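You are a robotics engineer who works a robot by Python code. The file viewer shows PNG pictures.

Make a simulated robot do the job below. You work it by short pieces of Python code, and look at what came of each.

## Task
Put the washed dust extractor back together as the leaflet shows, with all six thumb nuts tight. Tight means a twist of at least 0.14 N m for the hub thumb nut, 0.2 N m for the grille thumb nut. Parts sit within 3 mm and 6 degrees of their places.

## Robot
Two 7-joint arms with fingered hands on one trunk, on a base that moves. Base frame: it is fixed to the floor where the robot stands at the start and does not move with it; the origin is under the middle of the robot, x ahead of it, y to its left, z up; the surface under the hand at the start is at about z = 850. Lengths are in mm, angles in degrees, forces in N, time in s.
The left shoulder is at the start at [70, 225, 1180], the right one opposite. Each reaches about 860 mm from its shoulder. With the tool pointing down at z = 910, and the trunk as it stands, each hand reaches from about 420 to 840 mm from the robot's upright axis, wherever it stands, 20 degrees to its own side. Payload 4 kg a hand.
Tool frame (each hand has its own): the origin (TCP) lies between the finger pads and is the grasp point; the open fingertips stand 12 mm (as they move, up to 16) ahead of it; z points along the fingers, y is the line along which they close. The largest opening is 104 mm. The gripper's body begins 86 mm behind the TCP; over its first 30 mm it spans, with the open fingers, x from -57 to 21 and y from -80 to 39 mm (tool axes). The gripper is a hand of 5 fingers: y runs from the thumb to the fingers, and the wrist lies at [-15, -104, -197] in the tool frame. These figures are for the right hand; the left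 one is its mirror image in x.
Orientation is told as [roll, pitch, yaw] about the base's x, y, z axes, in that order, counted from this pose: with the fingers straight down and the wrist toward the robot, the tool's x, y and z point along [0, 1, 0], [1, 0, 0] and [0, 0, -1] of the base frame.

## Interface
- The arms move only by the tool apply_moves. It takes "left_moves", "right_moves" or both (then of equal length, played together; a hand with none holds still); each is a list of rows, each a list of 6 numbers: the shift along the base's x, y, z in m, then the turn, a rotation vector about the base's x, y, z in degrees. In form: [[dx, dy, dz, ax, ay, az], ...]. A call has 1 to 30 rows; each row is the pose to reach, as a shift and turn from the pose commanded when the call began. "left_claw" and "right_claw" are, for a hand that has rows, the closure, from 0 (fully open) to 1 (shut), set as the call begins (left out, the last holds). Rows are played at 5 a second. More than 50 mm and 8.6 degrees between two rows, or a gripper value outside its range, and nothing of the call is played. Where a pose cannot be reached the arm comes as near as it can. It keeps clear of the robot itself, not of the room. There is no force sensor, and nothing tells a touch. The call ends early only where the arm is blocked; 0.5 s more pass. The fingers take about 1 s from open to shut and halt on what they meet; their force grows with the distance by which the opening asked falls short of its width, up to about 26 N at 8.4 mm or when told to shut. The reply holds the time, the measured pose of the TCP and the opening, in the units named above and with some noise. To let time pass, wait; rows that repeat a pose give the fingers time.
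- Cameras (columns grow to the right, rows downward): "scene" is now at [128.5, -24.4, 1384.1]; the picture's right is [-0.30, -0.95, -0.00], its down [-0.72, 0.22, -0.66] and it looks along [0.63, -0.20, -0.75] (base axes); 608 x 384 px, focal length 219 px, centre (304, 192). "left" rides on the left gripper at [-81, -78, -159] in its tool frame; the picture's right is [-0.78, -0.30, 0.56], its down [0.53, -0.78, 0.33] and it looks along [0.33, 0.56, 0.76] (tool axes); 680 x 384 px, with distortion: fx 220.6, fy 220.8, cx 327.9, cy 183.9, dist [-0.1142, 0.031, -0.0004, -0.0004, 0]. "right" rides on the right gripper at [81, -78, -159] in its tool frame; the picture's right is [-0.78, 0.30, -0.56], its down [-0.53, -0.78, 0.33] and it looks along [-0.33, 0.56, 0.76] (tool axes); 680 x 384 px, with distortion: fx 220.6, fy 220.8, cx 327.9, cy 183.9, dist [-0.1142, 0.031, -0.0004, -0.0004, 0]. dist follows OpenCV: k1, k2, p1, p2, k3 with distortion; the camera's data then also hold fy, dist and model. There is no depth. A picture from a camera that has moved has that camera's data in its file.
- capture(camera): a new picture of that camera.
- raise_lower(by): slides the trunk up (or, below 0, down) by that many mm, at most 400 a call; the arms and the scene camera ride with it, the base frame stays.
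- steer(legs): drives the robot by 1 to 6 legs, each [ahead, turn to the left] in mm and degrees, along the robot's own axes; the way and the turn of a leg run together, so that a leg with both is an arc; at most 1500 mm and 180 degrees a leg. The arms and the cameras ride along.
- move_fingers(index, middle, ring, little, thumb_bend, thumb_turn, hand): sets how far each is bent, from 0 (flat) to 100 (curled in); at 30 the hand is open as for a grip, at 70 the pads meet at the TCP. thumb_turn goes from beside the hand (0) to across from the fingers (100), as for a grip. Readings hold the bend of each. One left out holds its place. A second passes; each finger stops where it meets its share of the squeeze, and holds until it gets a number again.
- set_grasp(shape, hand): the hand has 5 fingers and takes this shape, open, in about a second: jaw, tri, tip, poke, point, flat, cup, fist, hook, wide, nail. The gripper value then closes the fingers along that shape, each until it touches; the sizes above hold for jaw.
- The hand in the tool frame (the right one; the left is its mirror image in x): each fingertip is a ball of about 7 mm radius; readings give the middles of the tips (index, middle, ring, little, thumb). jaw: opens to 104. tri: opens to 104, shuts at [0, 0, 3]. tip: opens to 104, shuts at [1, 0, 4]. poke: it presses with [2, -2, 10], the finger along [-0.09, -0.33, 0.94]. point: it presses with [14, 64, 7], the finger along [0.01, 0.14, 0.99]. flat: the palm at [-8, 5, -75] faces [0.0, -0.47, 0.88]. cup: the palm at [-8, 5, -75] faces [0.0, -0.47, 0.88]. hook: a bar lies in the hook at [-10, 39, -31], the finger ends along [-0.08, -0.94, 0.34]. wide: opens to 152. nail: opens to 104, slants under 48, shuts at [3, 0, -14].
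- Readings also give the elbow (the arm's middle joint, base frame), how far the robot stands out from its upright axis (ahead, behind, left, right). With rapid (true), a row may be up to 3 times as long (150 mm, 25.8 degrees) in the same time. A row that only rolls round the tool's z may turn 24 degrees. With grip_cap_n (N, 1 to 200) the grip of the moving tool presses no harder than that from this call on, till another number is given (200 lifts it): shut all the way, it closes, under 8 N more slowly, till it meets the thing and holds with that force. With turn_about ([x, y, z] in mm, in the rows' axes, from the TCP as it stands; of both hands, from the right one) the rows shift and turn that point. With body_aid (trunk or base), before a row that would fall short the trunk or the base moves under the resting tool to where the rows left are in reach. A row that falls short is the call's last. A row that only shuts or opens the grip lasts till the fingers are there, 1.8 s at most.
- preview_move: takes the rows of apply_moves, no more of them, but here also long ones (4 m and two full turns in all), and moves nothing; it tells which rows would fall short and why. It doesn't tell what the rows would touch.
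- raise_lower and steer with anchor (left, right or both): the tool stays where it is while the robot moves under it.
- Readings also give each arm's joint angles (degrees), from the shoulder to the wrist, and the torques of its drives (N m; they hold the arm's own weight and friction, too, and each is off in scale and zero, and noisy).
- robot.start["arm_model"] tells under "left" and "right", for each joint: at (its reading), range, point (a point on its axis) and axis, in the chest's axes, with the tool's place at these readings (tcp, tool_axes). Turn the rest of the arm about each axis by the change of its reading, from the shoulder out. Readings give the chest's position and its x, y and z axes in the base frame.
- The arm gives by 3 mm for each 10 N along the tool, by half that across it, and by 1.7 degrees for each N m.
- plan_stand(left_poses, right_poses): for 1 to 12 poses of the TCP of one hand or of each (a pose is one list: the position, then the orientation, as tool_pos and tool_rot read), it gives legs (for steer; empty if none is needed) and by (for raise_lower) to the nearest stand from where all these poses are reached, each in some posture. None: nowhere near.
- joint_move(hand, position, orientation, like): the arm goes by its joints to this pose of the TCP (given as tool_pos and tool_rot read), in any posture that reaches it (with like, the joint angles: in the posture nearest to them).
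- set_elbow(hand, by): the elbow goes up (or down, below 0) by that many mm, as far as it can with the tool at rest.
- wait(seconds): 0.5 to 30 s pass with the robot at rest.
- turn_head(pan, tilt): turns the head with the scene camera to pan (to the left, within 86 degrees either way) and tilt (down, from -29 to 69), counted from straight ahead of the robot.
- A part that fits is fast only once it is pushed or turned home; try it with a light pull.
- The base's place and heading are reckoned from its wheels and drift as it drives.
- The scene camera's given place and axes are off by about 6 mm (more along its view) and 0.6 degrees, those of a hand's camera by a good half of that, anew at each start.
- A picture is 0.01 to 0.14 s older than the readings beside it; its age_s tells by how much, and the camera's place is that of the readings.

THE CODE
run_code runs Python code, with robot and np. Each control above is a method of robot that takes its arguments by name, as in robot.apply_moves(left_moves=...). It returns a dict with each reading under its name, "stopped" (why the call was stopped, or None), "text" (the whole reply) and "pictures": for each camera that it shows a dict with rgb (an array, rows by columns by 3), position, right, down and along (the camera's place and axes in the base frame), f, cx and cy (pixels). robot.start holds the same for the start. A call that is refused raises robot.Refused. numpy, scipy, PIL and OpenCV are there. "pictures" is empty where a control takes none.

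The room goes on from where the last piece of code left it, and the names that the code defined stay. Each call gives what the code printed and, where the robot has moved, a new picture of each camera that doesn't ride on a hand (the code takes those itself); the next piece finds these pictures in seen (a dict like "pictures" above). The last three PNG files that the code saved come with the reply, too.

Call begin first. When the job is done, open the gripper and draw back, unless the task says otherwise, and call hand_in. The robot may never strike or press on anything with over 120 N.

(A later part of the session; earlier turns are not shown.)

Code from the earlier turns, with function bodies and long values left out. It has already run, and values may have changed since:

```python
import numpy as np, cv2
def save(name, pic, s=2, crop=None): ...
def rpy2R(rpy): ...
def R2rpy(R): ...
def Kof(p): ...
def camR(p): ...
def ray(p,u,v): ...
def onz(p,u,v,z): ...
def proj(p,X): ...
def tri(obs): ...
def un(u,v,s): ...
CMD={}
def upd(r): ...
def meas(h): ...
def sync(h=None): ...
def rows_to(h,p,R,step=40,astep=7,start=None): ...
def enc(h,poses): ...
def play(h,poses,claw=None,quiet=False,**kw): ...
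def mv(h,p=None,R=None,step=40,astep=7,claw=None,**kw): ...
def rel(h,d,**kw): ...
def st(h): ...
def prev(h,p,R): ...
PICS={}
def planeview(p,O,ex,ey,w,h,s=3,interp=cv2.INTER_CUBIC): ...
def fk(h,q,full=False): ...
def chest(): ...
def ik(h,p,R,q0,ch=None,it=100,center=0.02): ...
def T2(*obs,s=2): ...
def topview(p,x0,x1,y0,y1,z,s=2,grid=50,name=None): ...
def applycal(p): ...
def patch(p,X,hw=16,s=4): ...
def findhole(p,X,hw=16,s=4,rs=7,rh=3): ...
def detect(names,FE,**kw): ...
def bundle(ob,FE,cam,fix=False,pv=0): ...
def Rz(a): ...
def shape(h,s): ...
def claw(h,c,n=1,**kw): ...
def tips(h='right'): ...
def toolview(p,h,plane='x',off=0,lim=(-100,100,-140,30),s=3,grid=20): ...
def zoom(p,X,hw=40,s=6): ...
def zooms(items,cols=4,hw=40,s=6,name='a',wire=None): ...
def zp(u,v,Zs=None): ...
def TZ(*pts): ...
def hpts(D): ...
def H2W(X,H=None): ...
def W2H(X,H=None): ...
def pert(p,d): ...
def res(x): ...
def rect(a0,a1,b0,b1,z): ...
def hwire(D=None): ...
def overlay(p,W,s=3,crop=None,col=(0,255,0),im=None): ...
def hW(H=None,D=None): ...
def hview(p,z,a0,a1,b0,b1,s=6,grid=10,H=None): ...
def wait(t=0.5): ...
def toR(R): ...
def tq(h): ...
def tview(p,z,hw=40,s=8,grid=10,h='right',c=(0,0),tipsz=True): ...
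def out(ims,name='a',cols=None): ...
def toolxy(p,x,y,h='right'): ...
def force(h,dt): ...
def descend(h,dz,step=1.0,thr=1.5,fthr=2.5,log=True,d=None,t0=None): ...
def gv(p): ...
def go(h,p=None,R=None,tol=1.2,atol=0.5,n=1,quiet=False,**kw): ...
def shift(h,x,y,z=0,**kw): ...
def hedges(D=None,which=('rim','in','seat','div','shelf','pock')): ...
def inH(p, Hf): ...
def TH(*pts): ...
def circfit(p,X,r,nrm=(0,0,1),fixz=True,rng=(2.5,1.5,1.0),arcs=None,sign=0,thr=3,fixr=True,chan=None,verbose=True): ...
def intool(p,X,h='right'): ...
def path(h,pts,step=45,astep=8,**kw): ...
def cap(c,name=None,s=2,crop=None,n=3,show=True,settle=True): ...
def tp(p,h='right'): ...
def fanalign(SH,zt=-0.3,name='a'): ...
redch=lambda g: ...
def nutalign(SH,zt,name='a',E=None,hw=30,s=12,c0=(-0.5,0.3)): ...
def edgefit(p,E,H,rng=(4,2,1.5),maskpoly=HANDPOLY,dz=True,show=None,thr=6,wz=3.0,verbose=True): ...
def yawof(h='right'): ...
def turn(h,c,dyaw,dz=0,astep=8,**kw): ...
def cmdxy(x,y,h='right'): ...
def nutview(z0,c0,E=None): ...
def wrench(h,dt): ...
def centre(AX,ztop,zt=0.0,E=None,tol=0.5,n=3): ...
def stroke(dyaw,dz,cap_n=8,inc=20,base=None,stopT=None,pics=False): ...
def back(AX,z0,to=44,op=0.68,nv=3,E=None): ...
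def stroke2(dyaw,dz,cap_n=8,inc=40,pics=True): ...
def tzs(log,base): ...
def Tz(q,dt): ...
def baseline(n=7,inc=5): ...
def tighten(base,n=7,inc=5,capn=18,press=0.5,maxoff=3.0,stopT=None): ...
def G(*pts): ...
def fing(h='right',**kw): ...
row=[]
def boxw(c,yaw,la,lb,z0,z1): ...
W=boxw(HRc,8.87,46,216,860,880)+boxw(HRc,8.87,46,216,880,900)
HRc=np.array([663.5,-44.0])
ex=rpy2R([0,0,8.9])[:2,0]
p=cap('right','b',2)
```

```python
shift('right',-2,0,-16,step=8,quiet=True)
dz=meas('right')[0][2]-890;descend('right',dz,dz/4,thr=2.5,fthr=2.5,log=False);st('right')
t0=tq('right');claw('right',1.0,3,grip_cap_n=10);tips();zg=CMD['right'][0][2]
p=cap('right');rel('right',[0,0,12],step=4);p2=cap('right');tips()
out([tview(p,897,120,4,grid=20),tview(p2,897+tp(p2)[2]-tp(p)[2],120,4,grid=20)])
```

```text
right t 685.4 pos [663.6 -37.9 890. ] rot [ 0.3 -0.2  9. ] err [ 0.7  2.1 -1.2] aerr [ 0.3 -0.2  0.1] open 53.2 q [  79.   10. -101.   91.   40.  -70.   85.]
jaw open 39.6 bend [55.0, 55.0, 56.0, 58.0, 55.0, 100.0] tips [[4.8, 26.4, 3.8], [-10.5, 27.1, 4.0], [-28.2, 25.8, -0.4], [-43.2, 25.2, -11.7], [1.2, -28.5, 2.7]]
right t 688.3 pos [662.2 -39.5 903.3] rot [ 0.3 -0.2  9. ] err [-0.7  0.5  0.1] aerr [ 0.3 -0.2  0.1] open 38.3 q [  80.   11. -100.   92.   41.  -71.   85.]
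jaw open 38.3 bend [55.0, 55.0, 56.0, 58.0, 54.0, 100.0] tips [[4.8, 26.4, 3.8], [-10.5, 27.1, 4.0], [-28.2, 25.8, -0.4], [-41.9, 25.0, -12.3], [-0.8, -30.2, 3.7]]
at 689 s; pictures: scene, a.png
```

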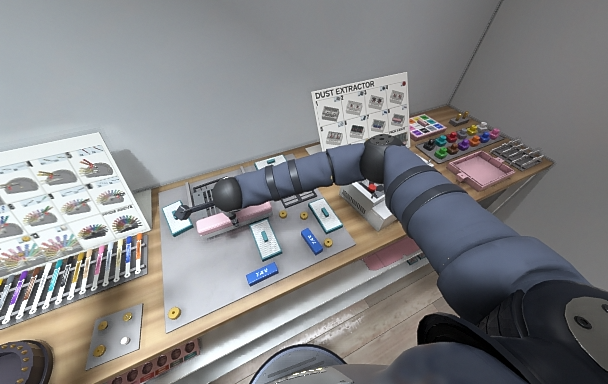

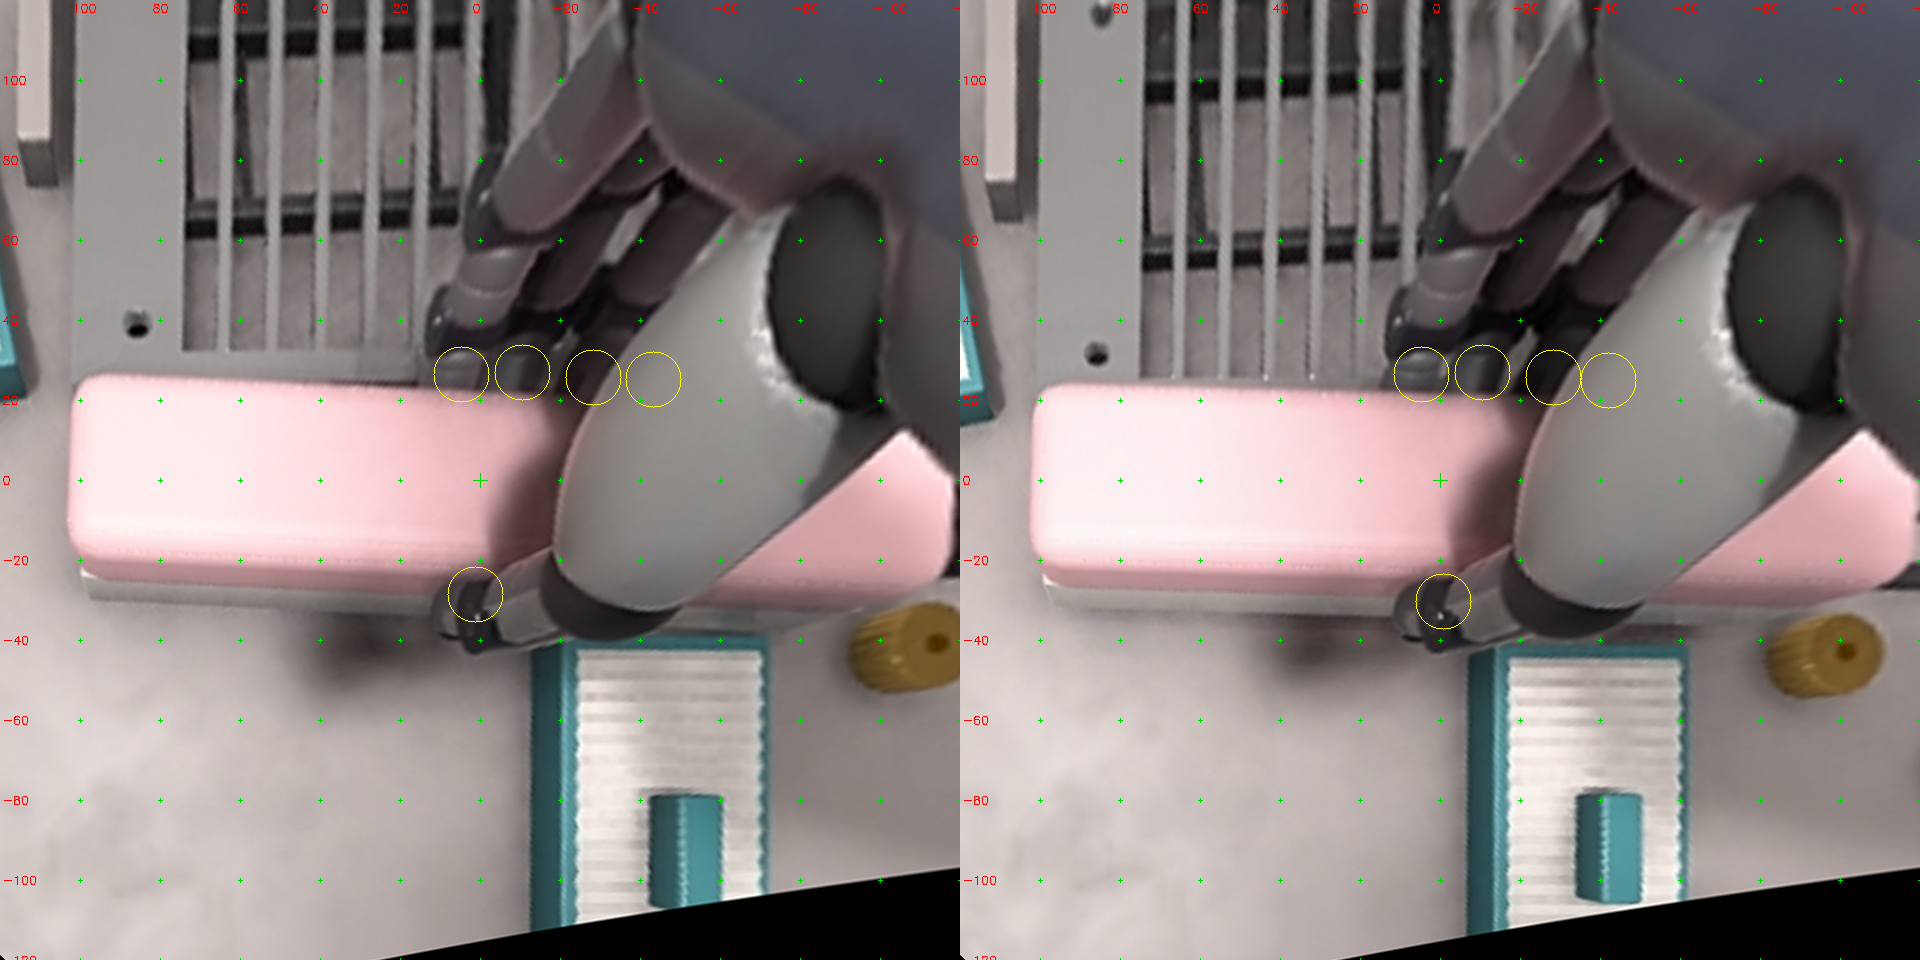

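```python
D=np.array([548,42.])+6*ex
path('right',[([*CMD['right'][0][:2],935],[0,0,8.9]),([*D,935],[0,0,10]),([*D,898],[0,0,10])],step=30)
descend('right',12,1.5,thr=2.0,fthr=2.0,log=True)
claw('right',0.45,2);rel('right',[0,0,70],step=20)
p=cap('right','b',2);out(topview(p,440,680,-120,220,897,4,20))
```

```text
right t 691.1 pos [548.2  50.2 897.4] rot [0.  0.  9.8] err [ 1.1  2.3 -0.6] aerr [ 0.   0.  -0.2] open 38.9 q [ 69.  -3. -95.  98.  32. -90.  92.]
p [548.4  50.5 897.2] e [0.2 0.3 1.3] F [-0.5 -0.3  1.3] op 38.9
p [548.2  49.2 895.6] e [ 0.  -1.   1.2] F [ 0.  -0.5  0.9] op 38.9
p [548.2  49.2 893.1] e [ 0.  -1.   0.2] F [ 0.3  0.2 -0.2] op 38.9
p [546.2  48.3 891.9] e [-2.  -1.9  0.5] F [ 0.7  0.8 -1. ] op 38.9
p [547.5  49.3 890.2] e [-0.7 -0.9  0.3] F [-0.1  0.9  0.7] op 39.0
p [547.6  49.4 889.9] e [-0.6 -0.8  1.5] F [-0.5 -1.   4.9] op 38.7
contact at [547.6  49.4 889.9] F [-0.5 -1.   4.9] e [-0.6 -0.8  1.5]
right t 696.3 pos [547.   48.8 958.9] rot [0.  0.  9.8] err [-0.1  0.9 -0.1] aerr [ 0.   0.  -0.2] open 55.7 q [ 72.  -3. -88. 101.  36. -97.  88.]
at 697 s; pictures: scene, b.png, a.png
```

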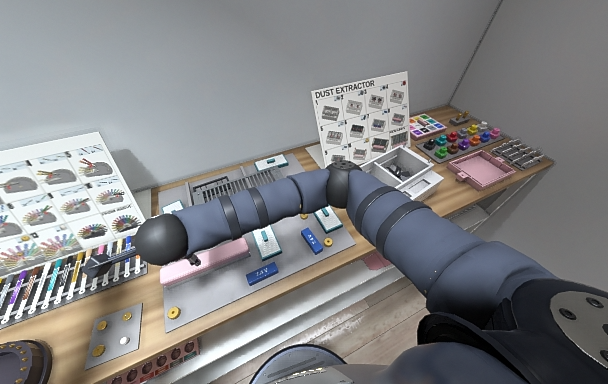

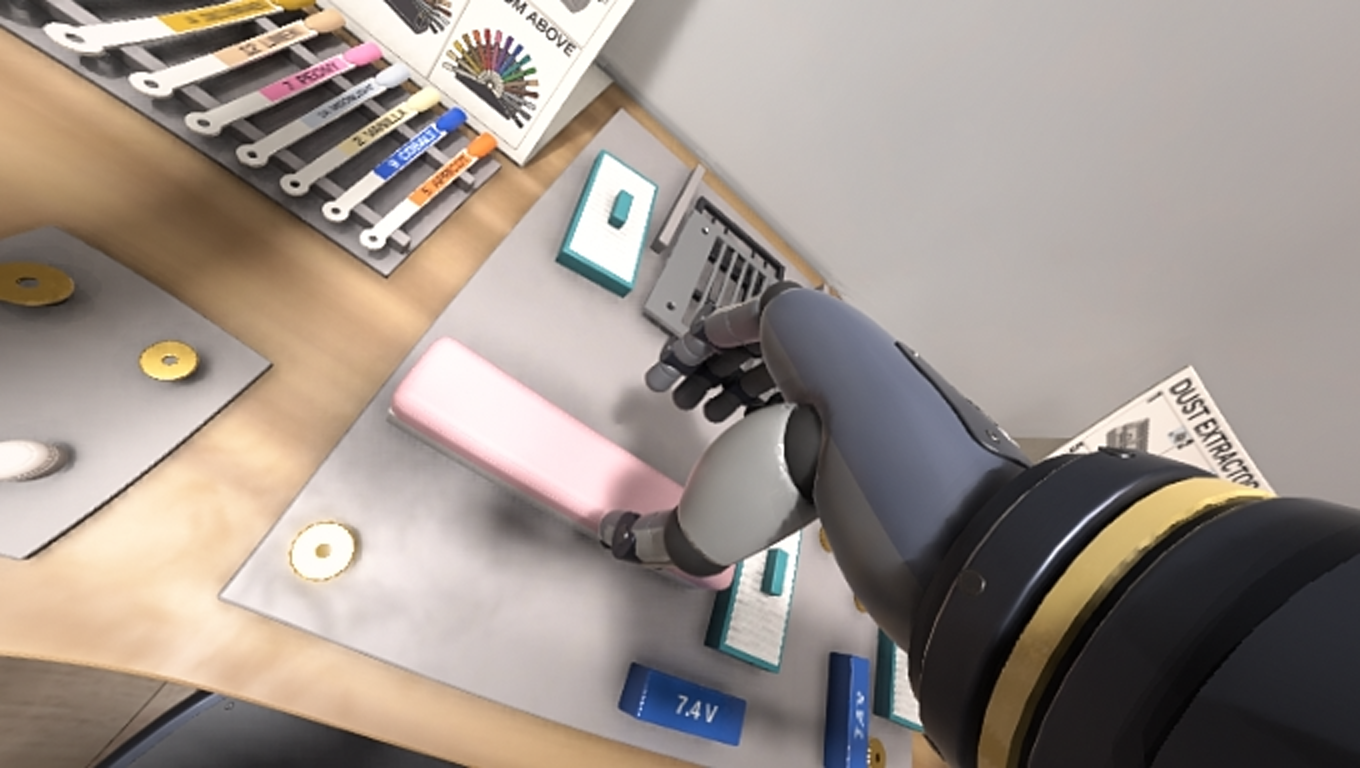

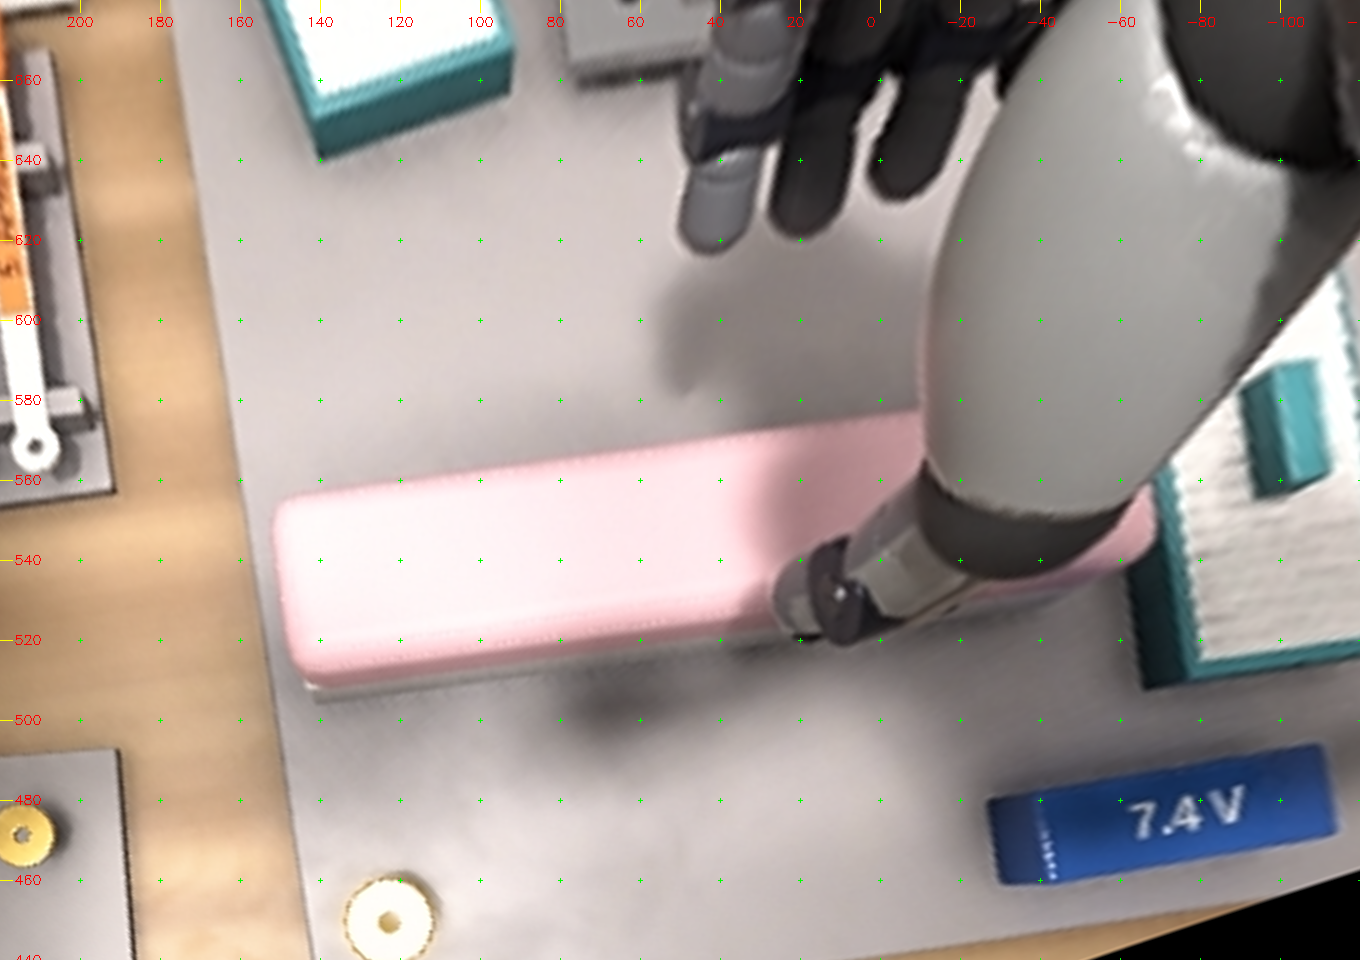

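```python
def Rtilt(yaw,pitch=0,roll=0): return Rz(yaw)@rpy2R([roll,pitch,0])
GCc=np.array([777.7,-70.4]);R=rpy2R([0,0,7.8]);ex=R[:2,0];ey=R[:2,1]
PG=GCc+9*ex-3.5*ey
mv('right',[*PG,960],Rtilt(7.8,2.2),quiet=True)
shape('right','wide');claw('right',0,2,grip_cap_n=200)
go('right',[*PG,895],Rtilt(7.8,2.2),step=15);tips()
p=cap('right','b',2);out([tview(p,875.5,160,5,grid=20,c=(10,0))])
```

```text
right t 702.3 pos [774.  -60.8 894.8] rot [0.4 2.2 7.9] err [ 1.   1.2 -0.2] aerr [0.4 0.1 0.1] open 152.2 q [ 72.   6. -84.  64.  43. -64.  57.]
wide open 152.2 bend [14.0, 16.0, 13.0, 0.0, 0.0, 100.0] tips [[5.6, 81.6, -13.8], [-11.4, 83.8, -14.4], [-27.6, 83.9, -16.9], [-45.1, 76.4, -36.3], [0.1, -84.3, -15.9]]
at 703 s; pictures: scene, b.png, a.png
```

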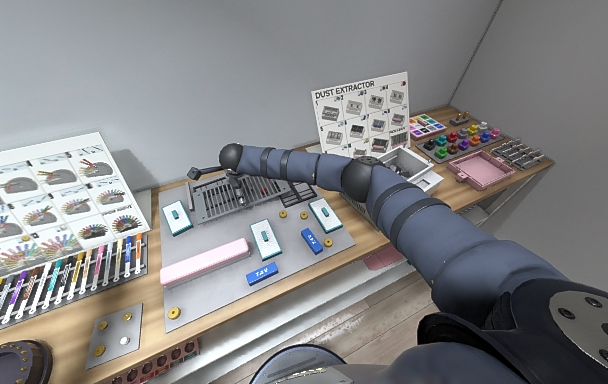

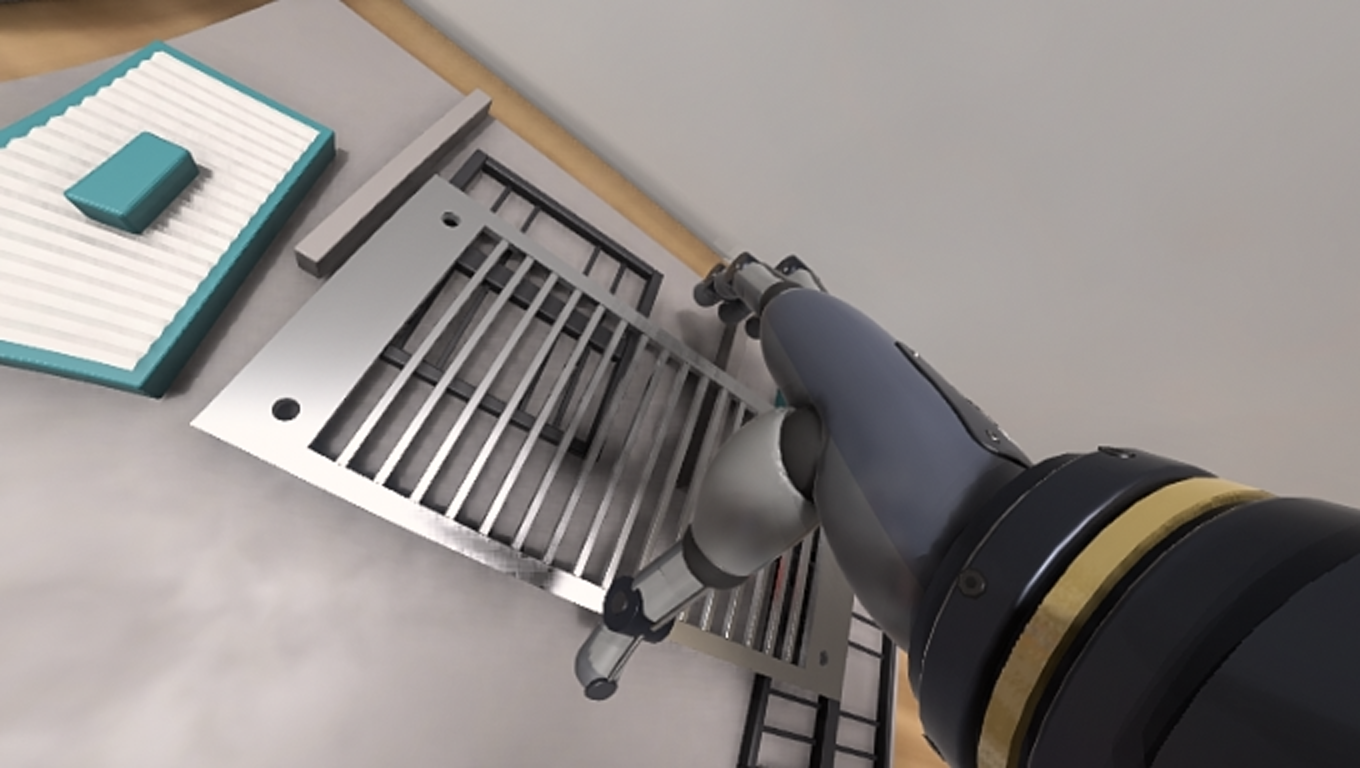

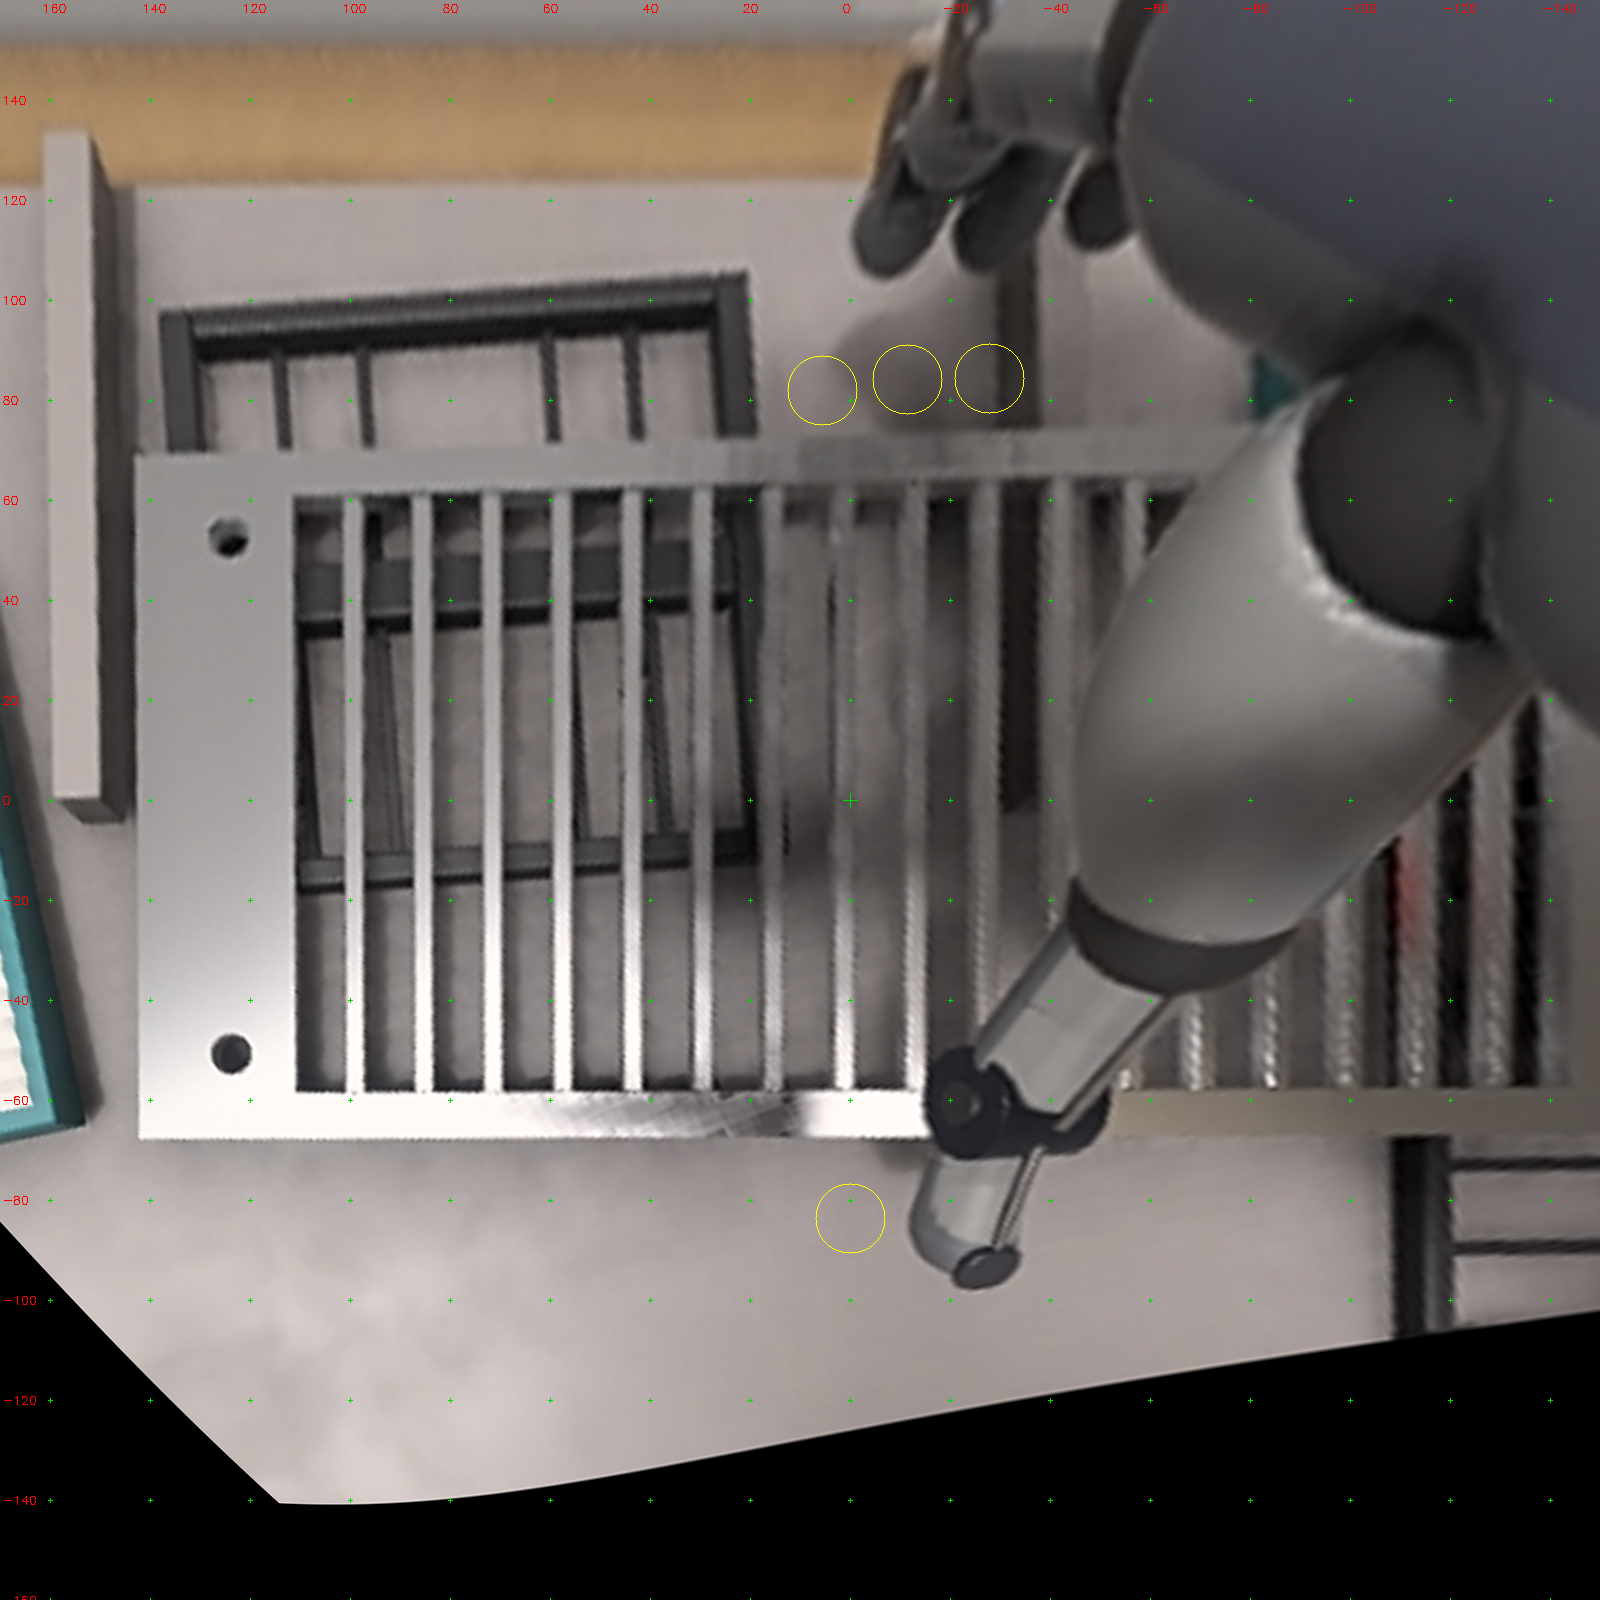

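```python
mv('right',CMD['right'][0]+[0,0,-14],Rtilt(7.8,3.5),step=8,quiet=True)
dz=meas('right')[0][2]-865;descend('right',dz,dz/5,thr=2.5,fthr=2.0);st('right')
p0=cap('right')
shift('right',0,-2.5,0,quiet=True)
claw('right',1.0,4,grip_cap_n=10);tips();st('right')
p=cap('right','b',2);out([tview(p0,876,110,4,grid=20,c=(40,0)),tview(p,876,110,4,grid=20,c=(40,0))])
```

```text
p [773.6 -59.7 877.4] e [ 0.1 -0.4 -0.9] F [ 0.1 -0.4 -0.1] op 152.2
p [774.4 -60.6 874.4] e [ 0.9 -1.3 -0.6] F [-0.2 -0.5  0.1] op 152.2
p [772.9 -60.8 871.8] e [-0.6 -1.5  0.2] F [ 0.3  0.  -0.2] op 152.2
p [773.3 -60.2 866.4] e [-0.2 -0.9 -1.9] F [ 0.1 -0.2  0.2] op 152.2
p [774.6 -59.6 863.3] e [ 1.1 -0.3 -1.7] F [-0.4 -0.4  0.7] op 152.2
right t 706.7 pos [774.6 -59.6 863.3] rot [0.3 3.4 7.8] err [ 1.6  2.4 -1.1] aerr [ 0.3 -0.1 -0. ] open 152.2 q [ 69.   4. -84.  60.  42. -62.  56.]
wide open 133.8 bend [21.0, 24.0, 19.0, 17.0, 0.0, 100.0] tips [[6.1, 76.0, -8.8], [-11.3, 69.6, -4.1], [-28.7, 76.0, -10.6], [-43.5, 68.0, -28.2], [-0.3, -67.4, -3.3]]
right t 709.5 pos [771.  -60.3 867.6] rot [0.1 3.3 7.9] err [0.5 2.  3.2] aerr [ 0.1 -0.2  0.1] open 133.8 q [ 69.   4. -84.  61.  42. -62.  56.]
at 710 s; pictures: scene, b.png, a.png
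```

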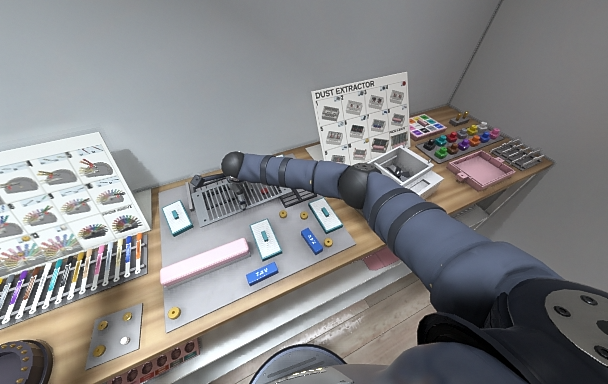

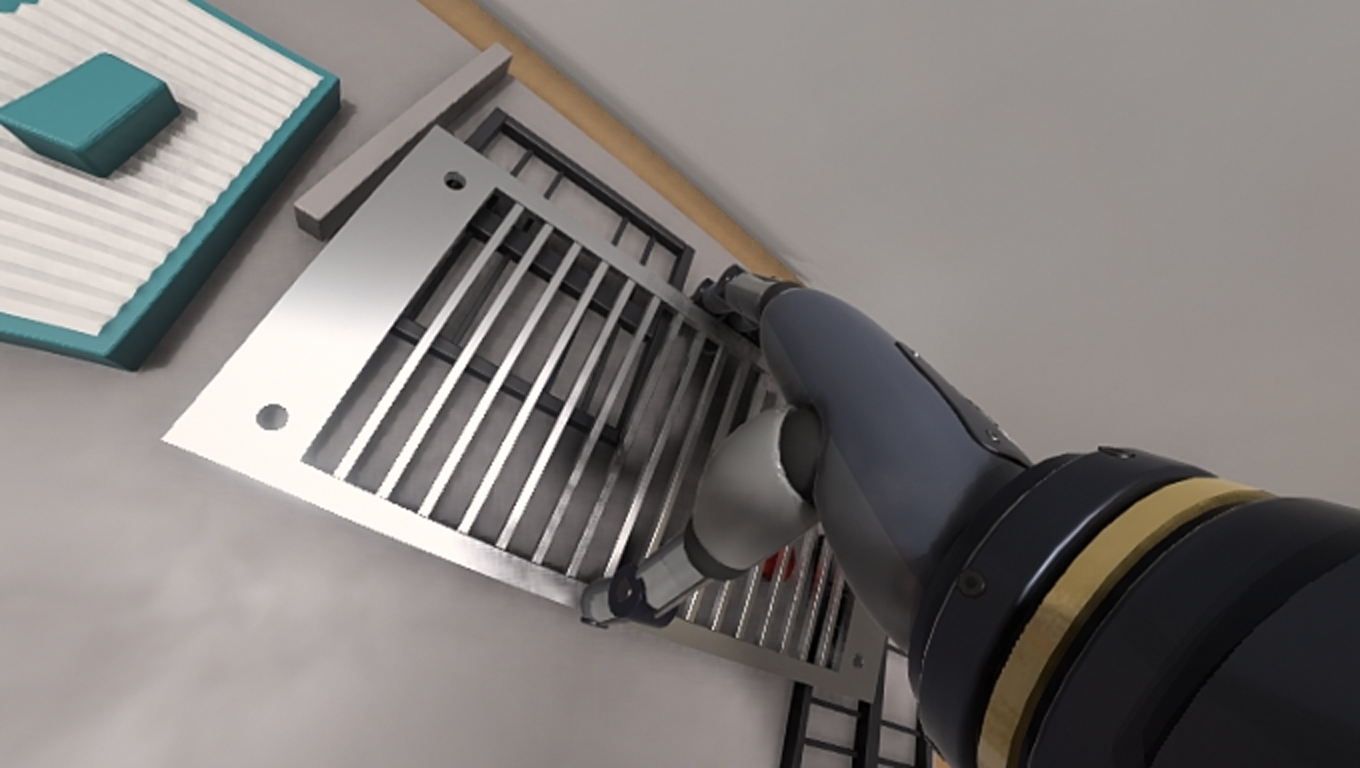

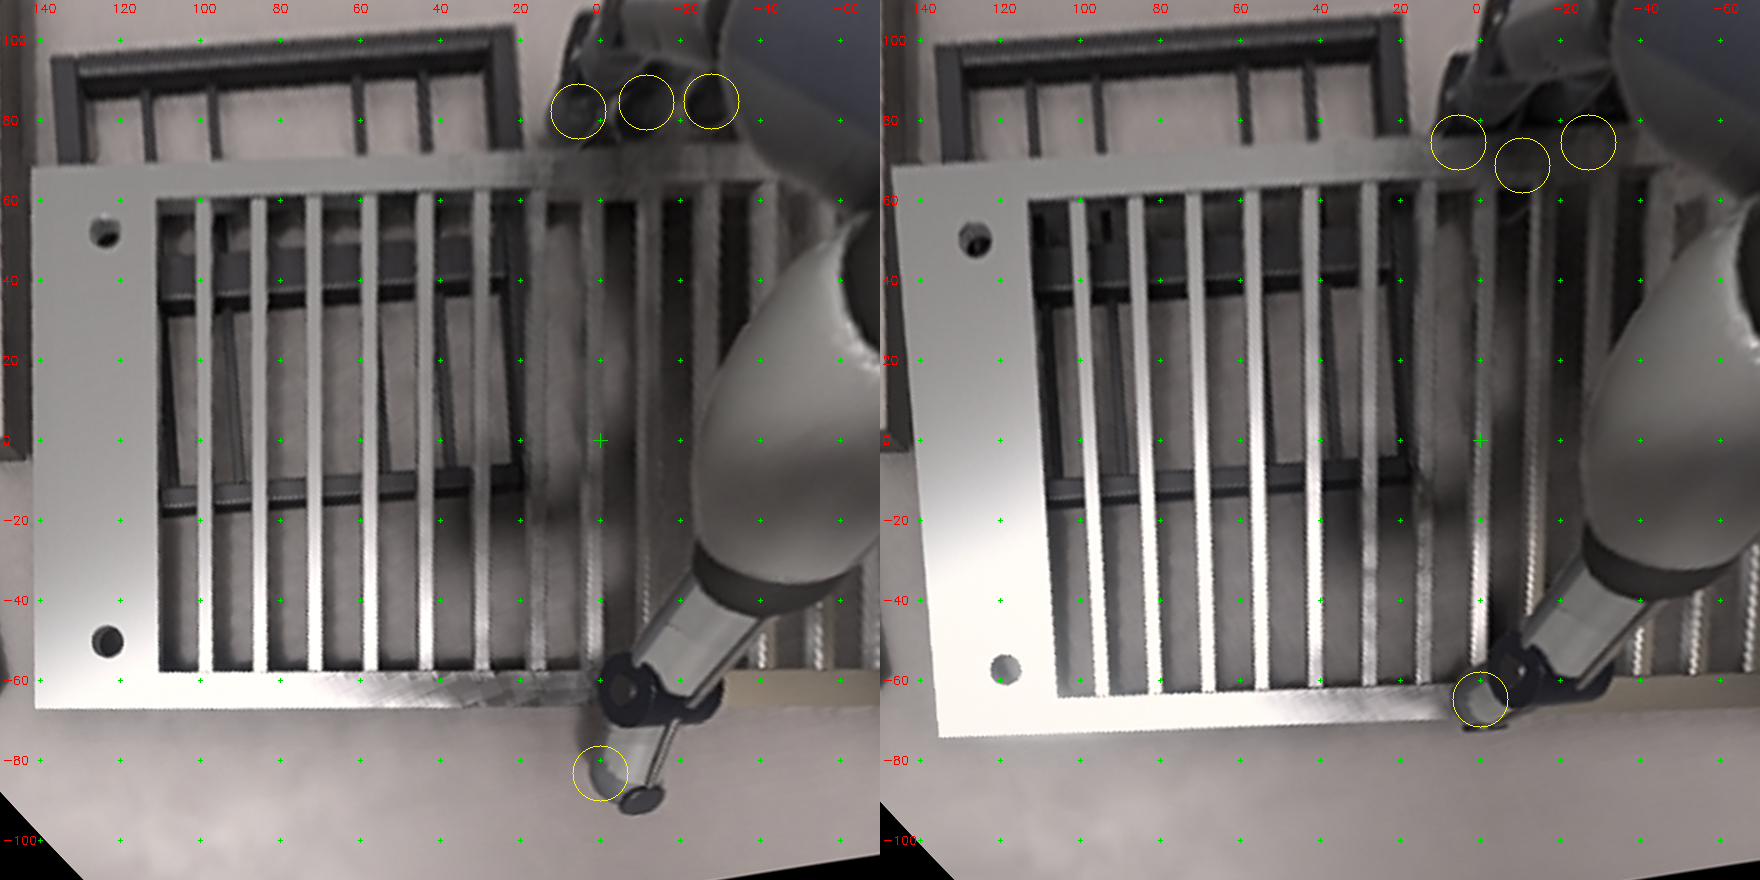

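```python
claw('right',0,3);tips();st('right')
p=cap('right','b',2);out([tview(p,876,110,7,grid=20,c=(40,0))])
```

```text
wide open 151.6 bend [14.0, 16.0, 13.0, 2.0, 0.0, 100.0] tips [[6.5, 82.0, -14.4], [-11.4, 83.5, -12.7], [-28.1, 83.5, -17.0], [-44.7, 75.1, -34.9], [0.2, -82.5, -15.6]]
right t 711.4 pos [770.2 -60.3 863.3] rot [0.2 3.4 7.9] err [-0.3  2.  -1.1] aerr [ 0.2 -0.1  0.1] open 151.6 q [ 69.   4. -84.  61.  42. -62.  57.]
at 712 s; pictures: scene, b.png, a.png
```

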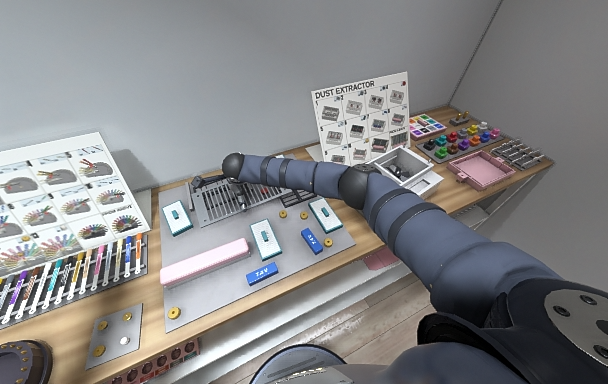

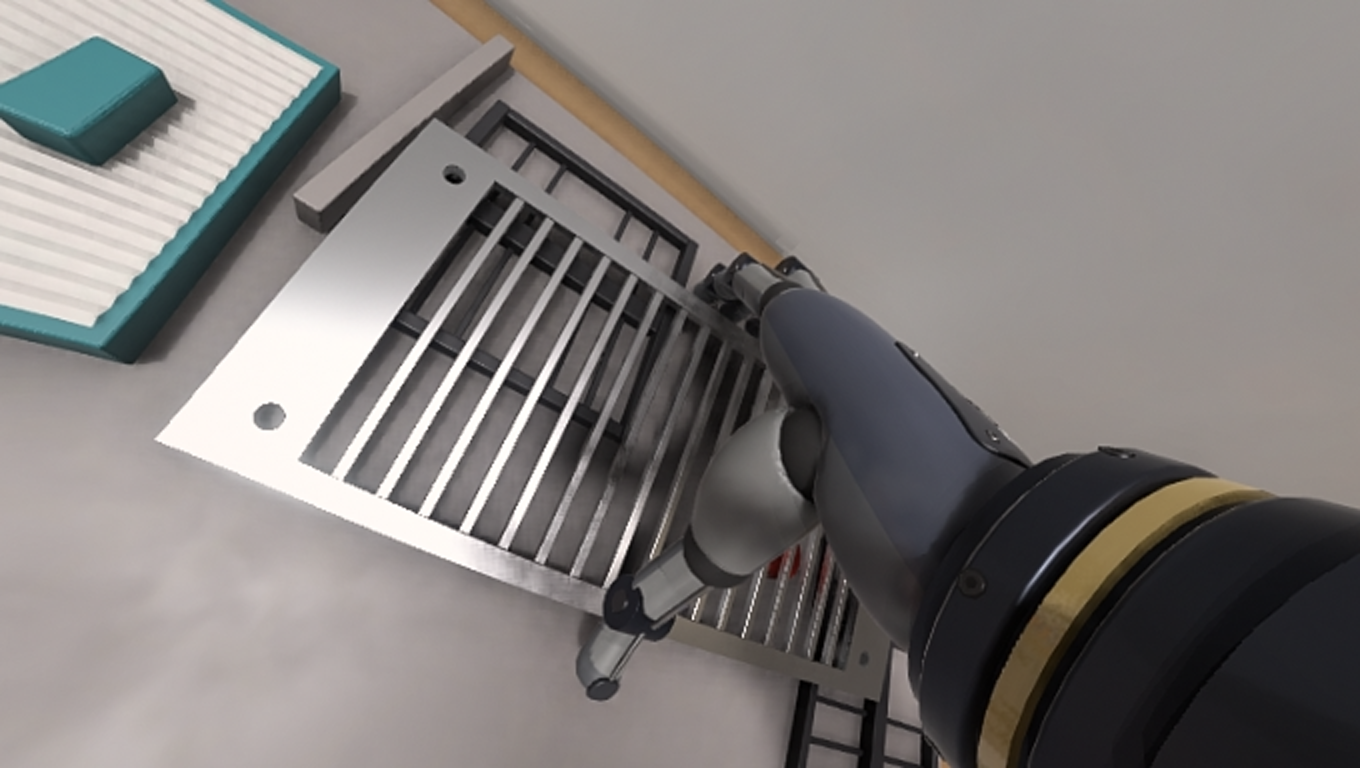

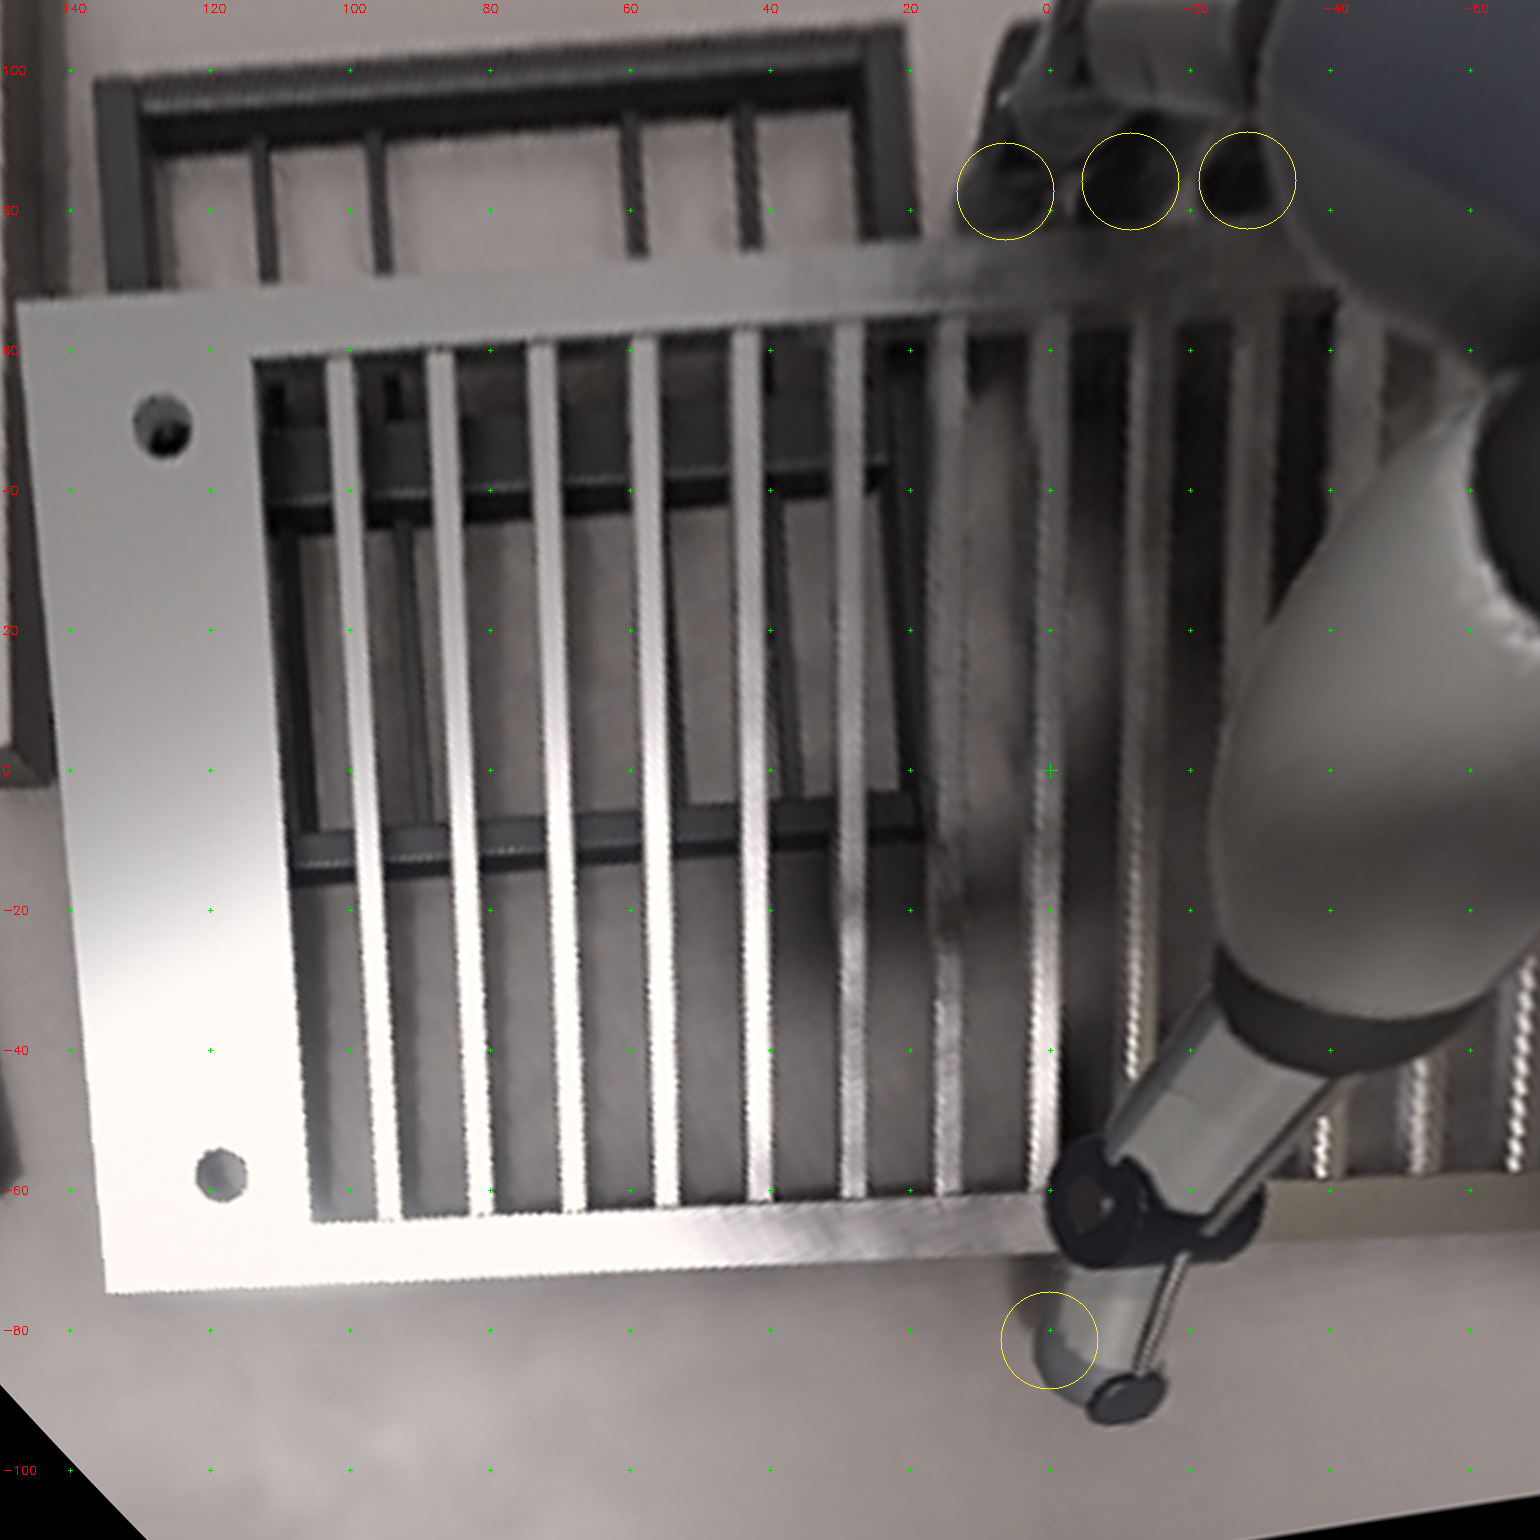

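```python
import inspect
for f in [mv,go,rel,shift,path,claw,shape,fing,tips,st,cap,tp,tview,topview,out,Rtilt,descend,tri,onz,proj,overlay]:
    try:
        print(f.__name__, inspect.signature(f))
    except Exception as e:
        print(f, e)
print(st())
```

```text
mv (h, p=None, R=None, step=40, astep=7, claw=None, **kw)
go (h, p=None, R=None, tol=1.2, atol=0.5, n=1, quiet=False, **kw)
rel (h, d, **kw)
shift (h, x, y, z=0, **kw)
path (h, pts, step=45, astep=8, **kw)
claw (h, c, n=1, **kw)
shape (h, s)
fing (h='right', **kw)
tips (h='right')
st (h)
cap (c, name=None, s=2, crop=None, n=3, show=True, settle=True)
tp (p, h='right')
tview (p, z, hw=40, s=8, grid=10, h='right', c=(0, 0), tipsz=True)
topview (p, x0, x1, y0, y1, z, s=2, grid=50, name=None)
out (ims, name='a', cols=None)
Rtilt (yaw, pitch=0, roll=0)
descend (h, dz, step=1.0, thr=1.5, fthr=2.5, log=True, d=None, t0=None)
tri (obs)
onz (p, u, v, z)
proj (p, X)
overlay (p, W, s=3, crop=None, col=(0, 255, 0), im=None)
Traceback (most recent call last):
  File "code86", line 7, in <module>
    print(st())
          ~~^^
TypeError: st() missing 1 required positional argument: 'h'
at 712 s; pictures: none, as the robot has not moved
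```

```python
print(st('right')); print(st('left'))
print(tips())
pr=cap('right','g_r',s=2)
ps=cap('scene','g_s',s=3)
print(PICS.keys() if hasattr(PICS,'keys') else len(PICS))
```

```text
right t 711.9 pos [770.3 -60.3 863.4] rot [0.2 3.4 7.9] err [-0.2  2.  -1. ] aerr [ 0.2 -0.1  0.1] open 151.6 q [ 69.   4. -84.  61.  42. -62.  57.]
None
left t 711.9 pos [ 480.2  298.8 1179.7] rot [-0.2  0.  -0.1] err [ 0.2 -1.2 -0.3] aerr [-0.2  0.  -0.1] open 103.5 q [ 38. 130. -27. 130. 113. -48.  21.]
None
wide open 151.6 bend [14.0, 16.0, 13.0, 1.0, 0.0, 100.0] tips [[6.5, 82.0, -14.4], [-11.4, 83.5, -12.7], [-28.1, 83.5, -17.0], [-45.2, 76.2, -35.3], [0.2, -82.5, -15.6]]
None
dict_keys(['r1', 'r2', 'm0', 'm1', 'm2', 'c0', 'c1', 'c2', 'c3', 'c4', 'c5', 'c6', 'c7', 'c8', 'c9', 'h0', 'h1', 'h2', 'h3', 'h4', 'tri0.55', 'tri0.75', 'tri0.95', 'tip0.55', 'tip0.75', 'tip0.95', 'nail0.55', 'nail0.75', 'nail0.95', 'tri_y-35', 'tri_y0', 'tri_y35', 'tri_y65', 'tri_y90', 'a', 'b', 'k0', 'k1', 'k2', 'f0', 'f1', 'f2', 'chkL', 'g0', 'g1', 'g2', 'g3', 'e0', 'e1', 'e2', 'g_r', 'g_s'])
at 713 s; pictures: scene, g_r.png, g_s.png
```

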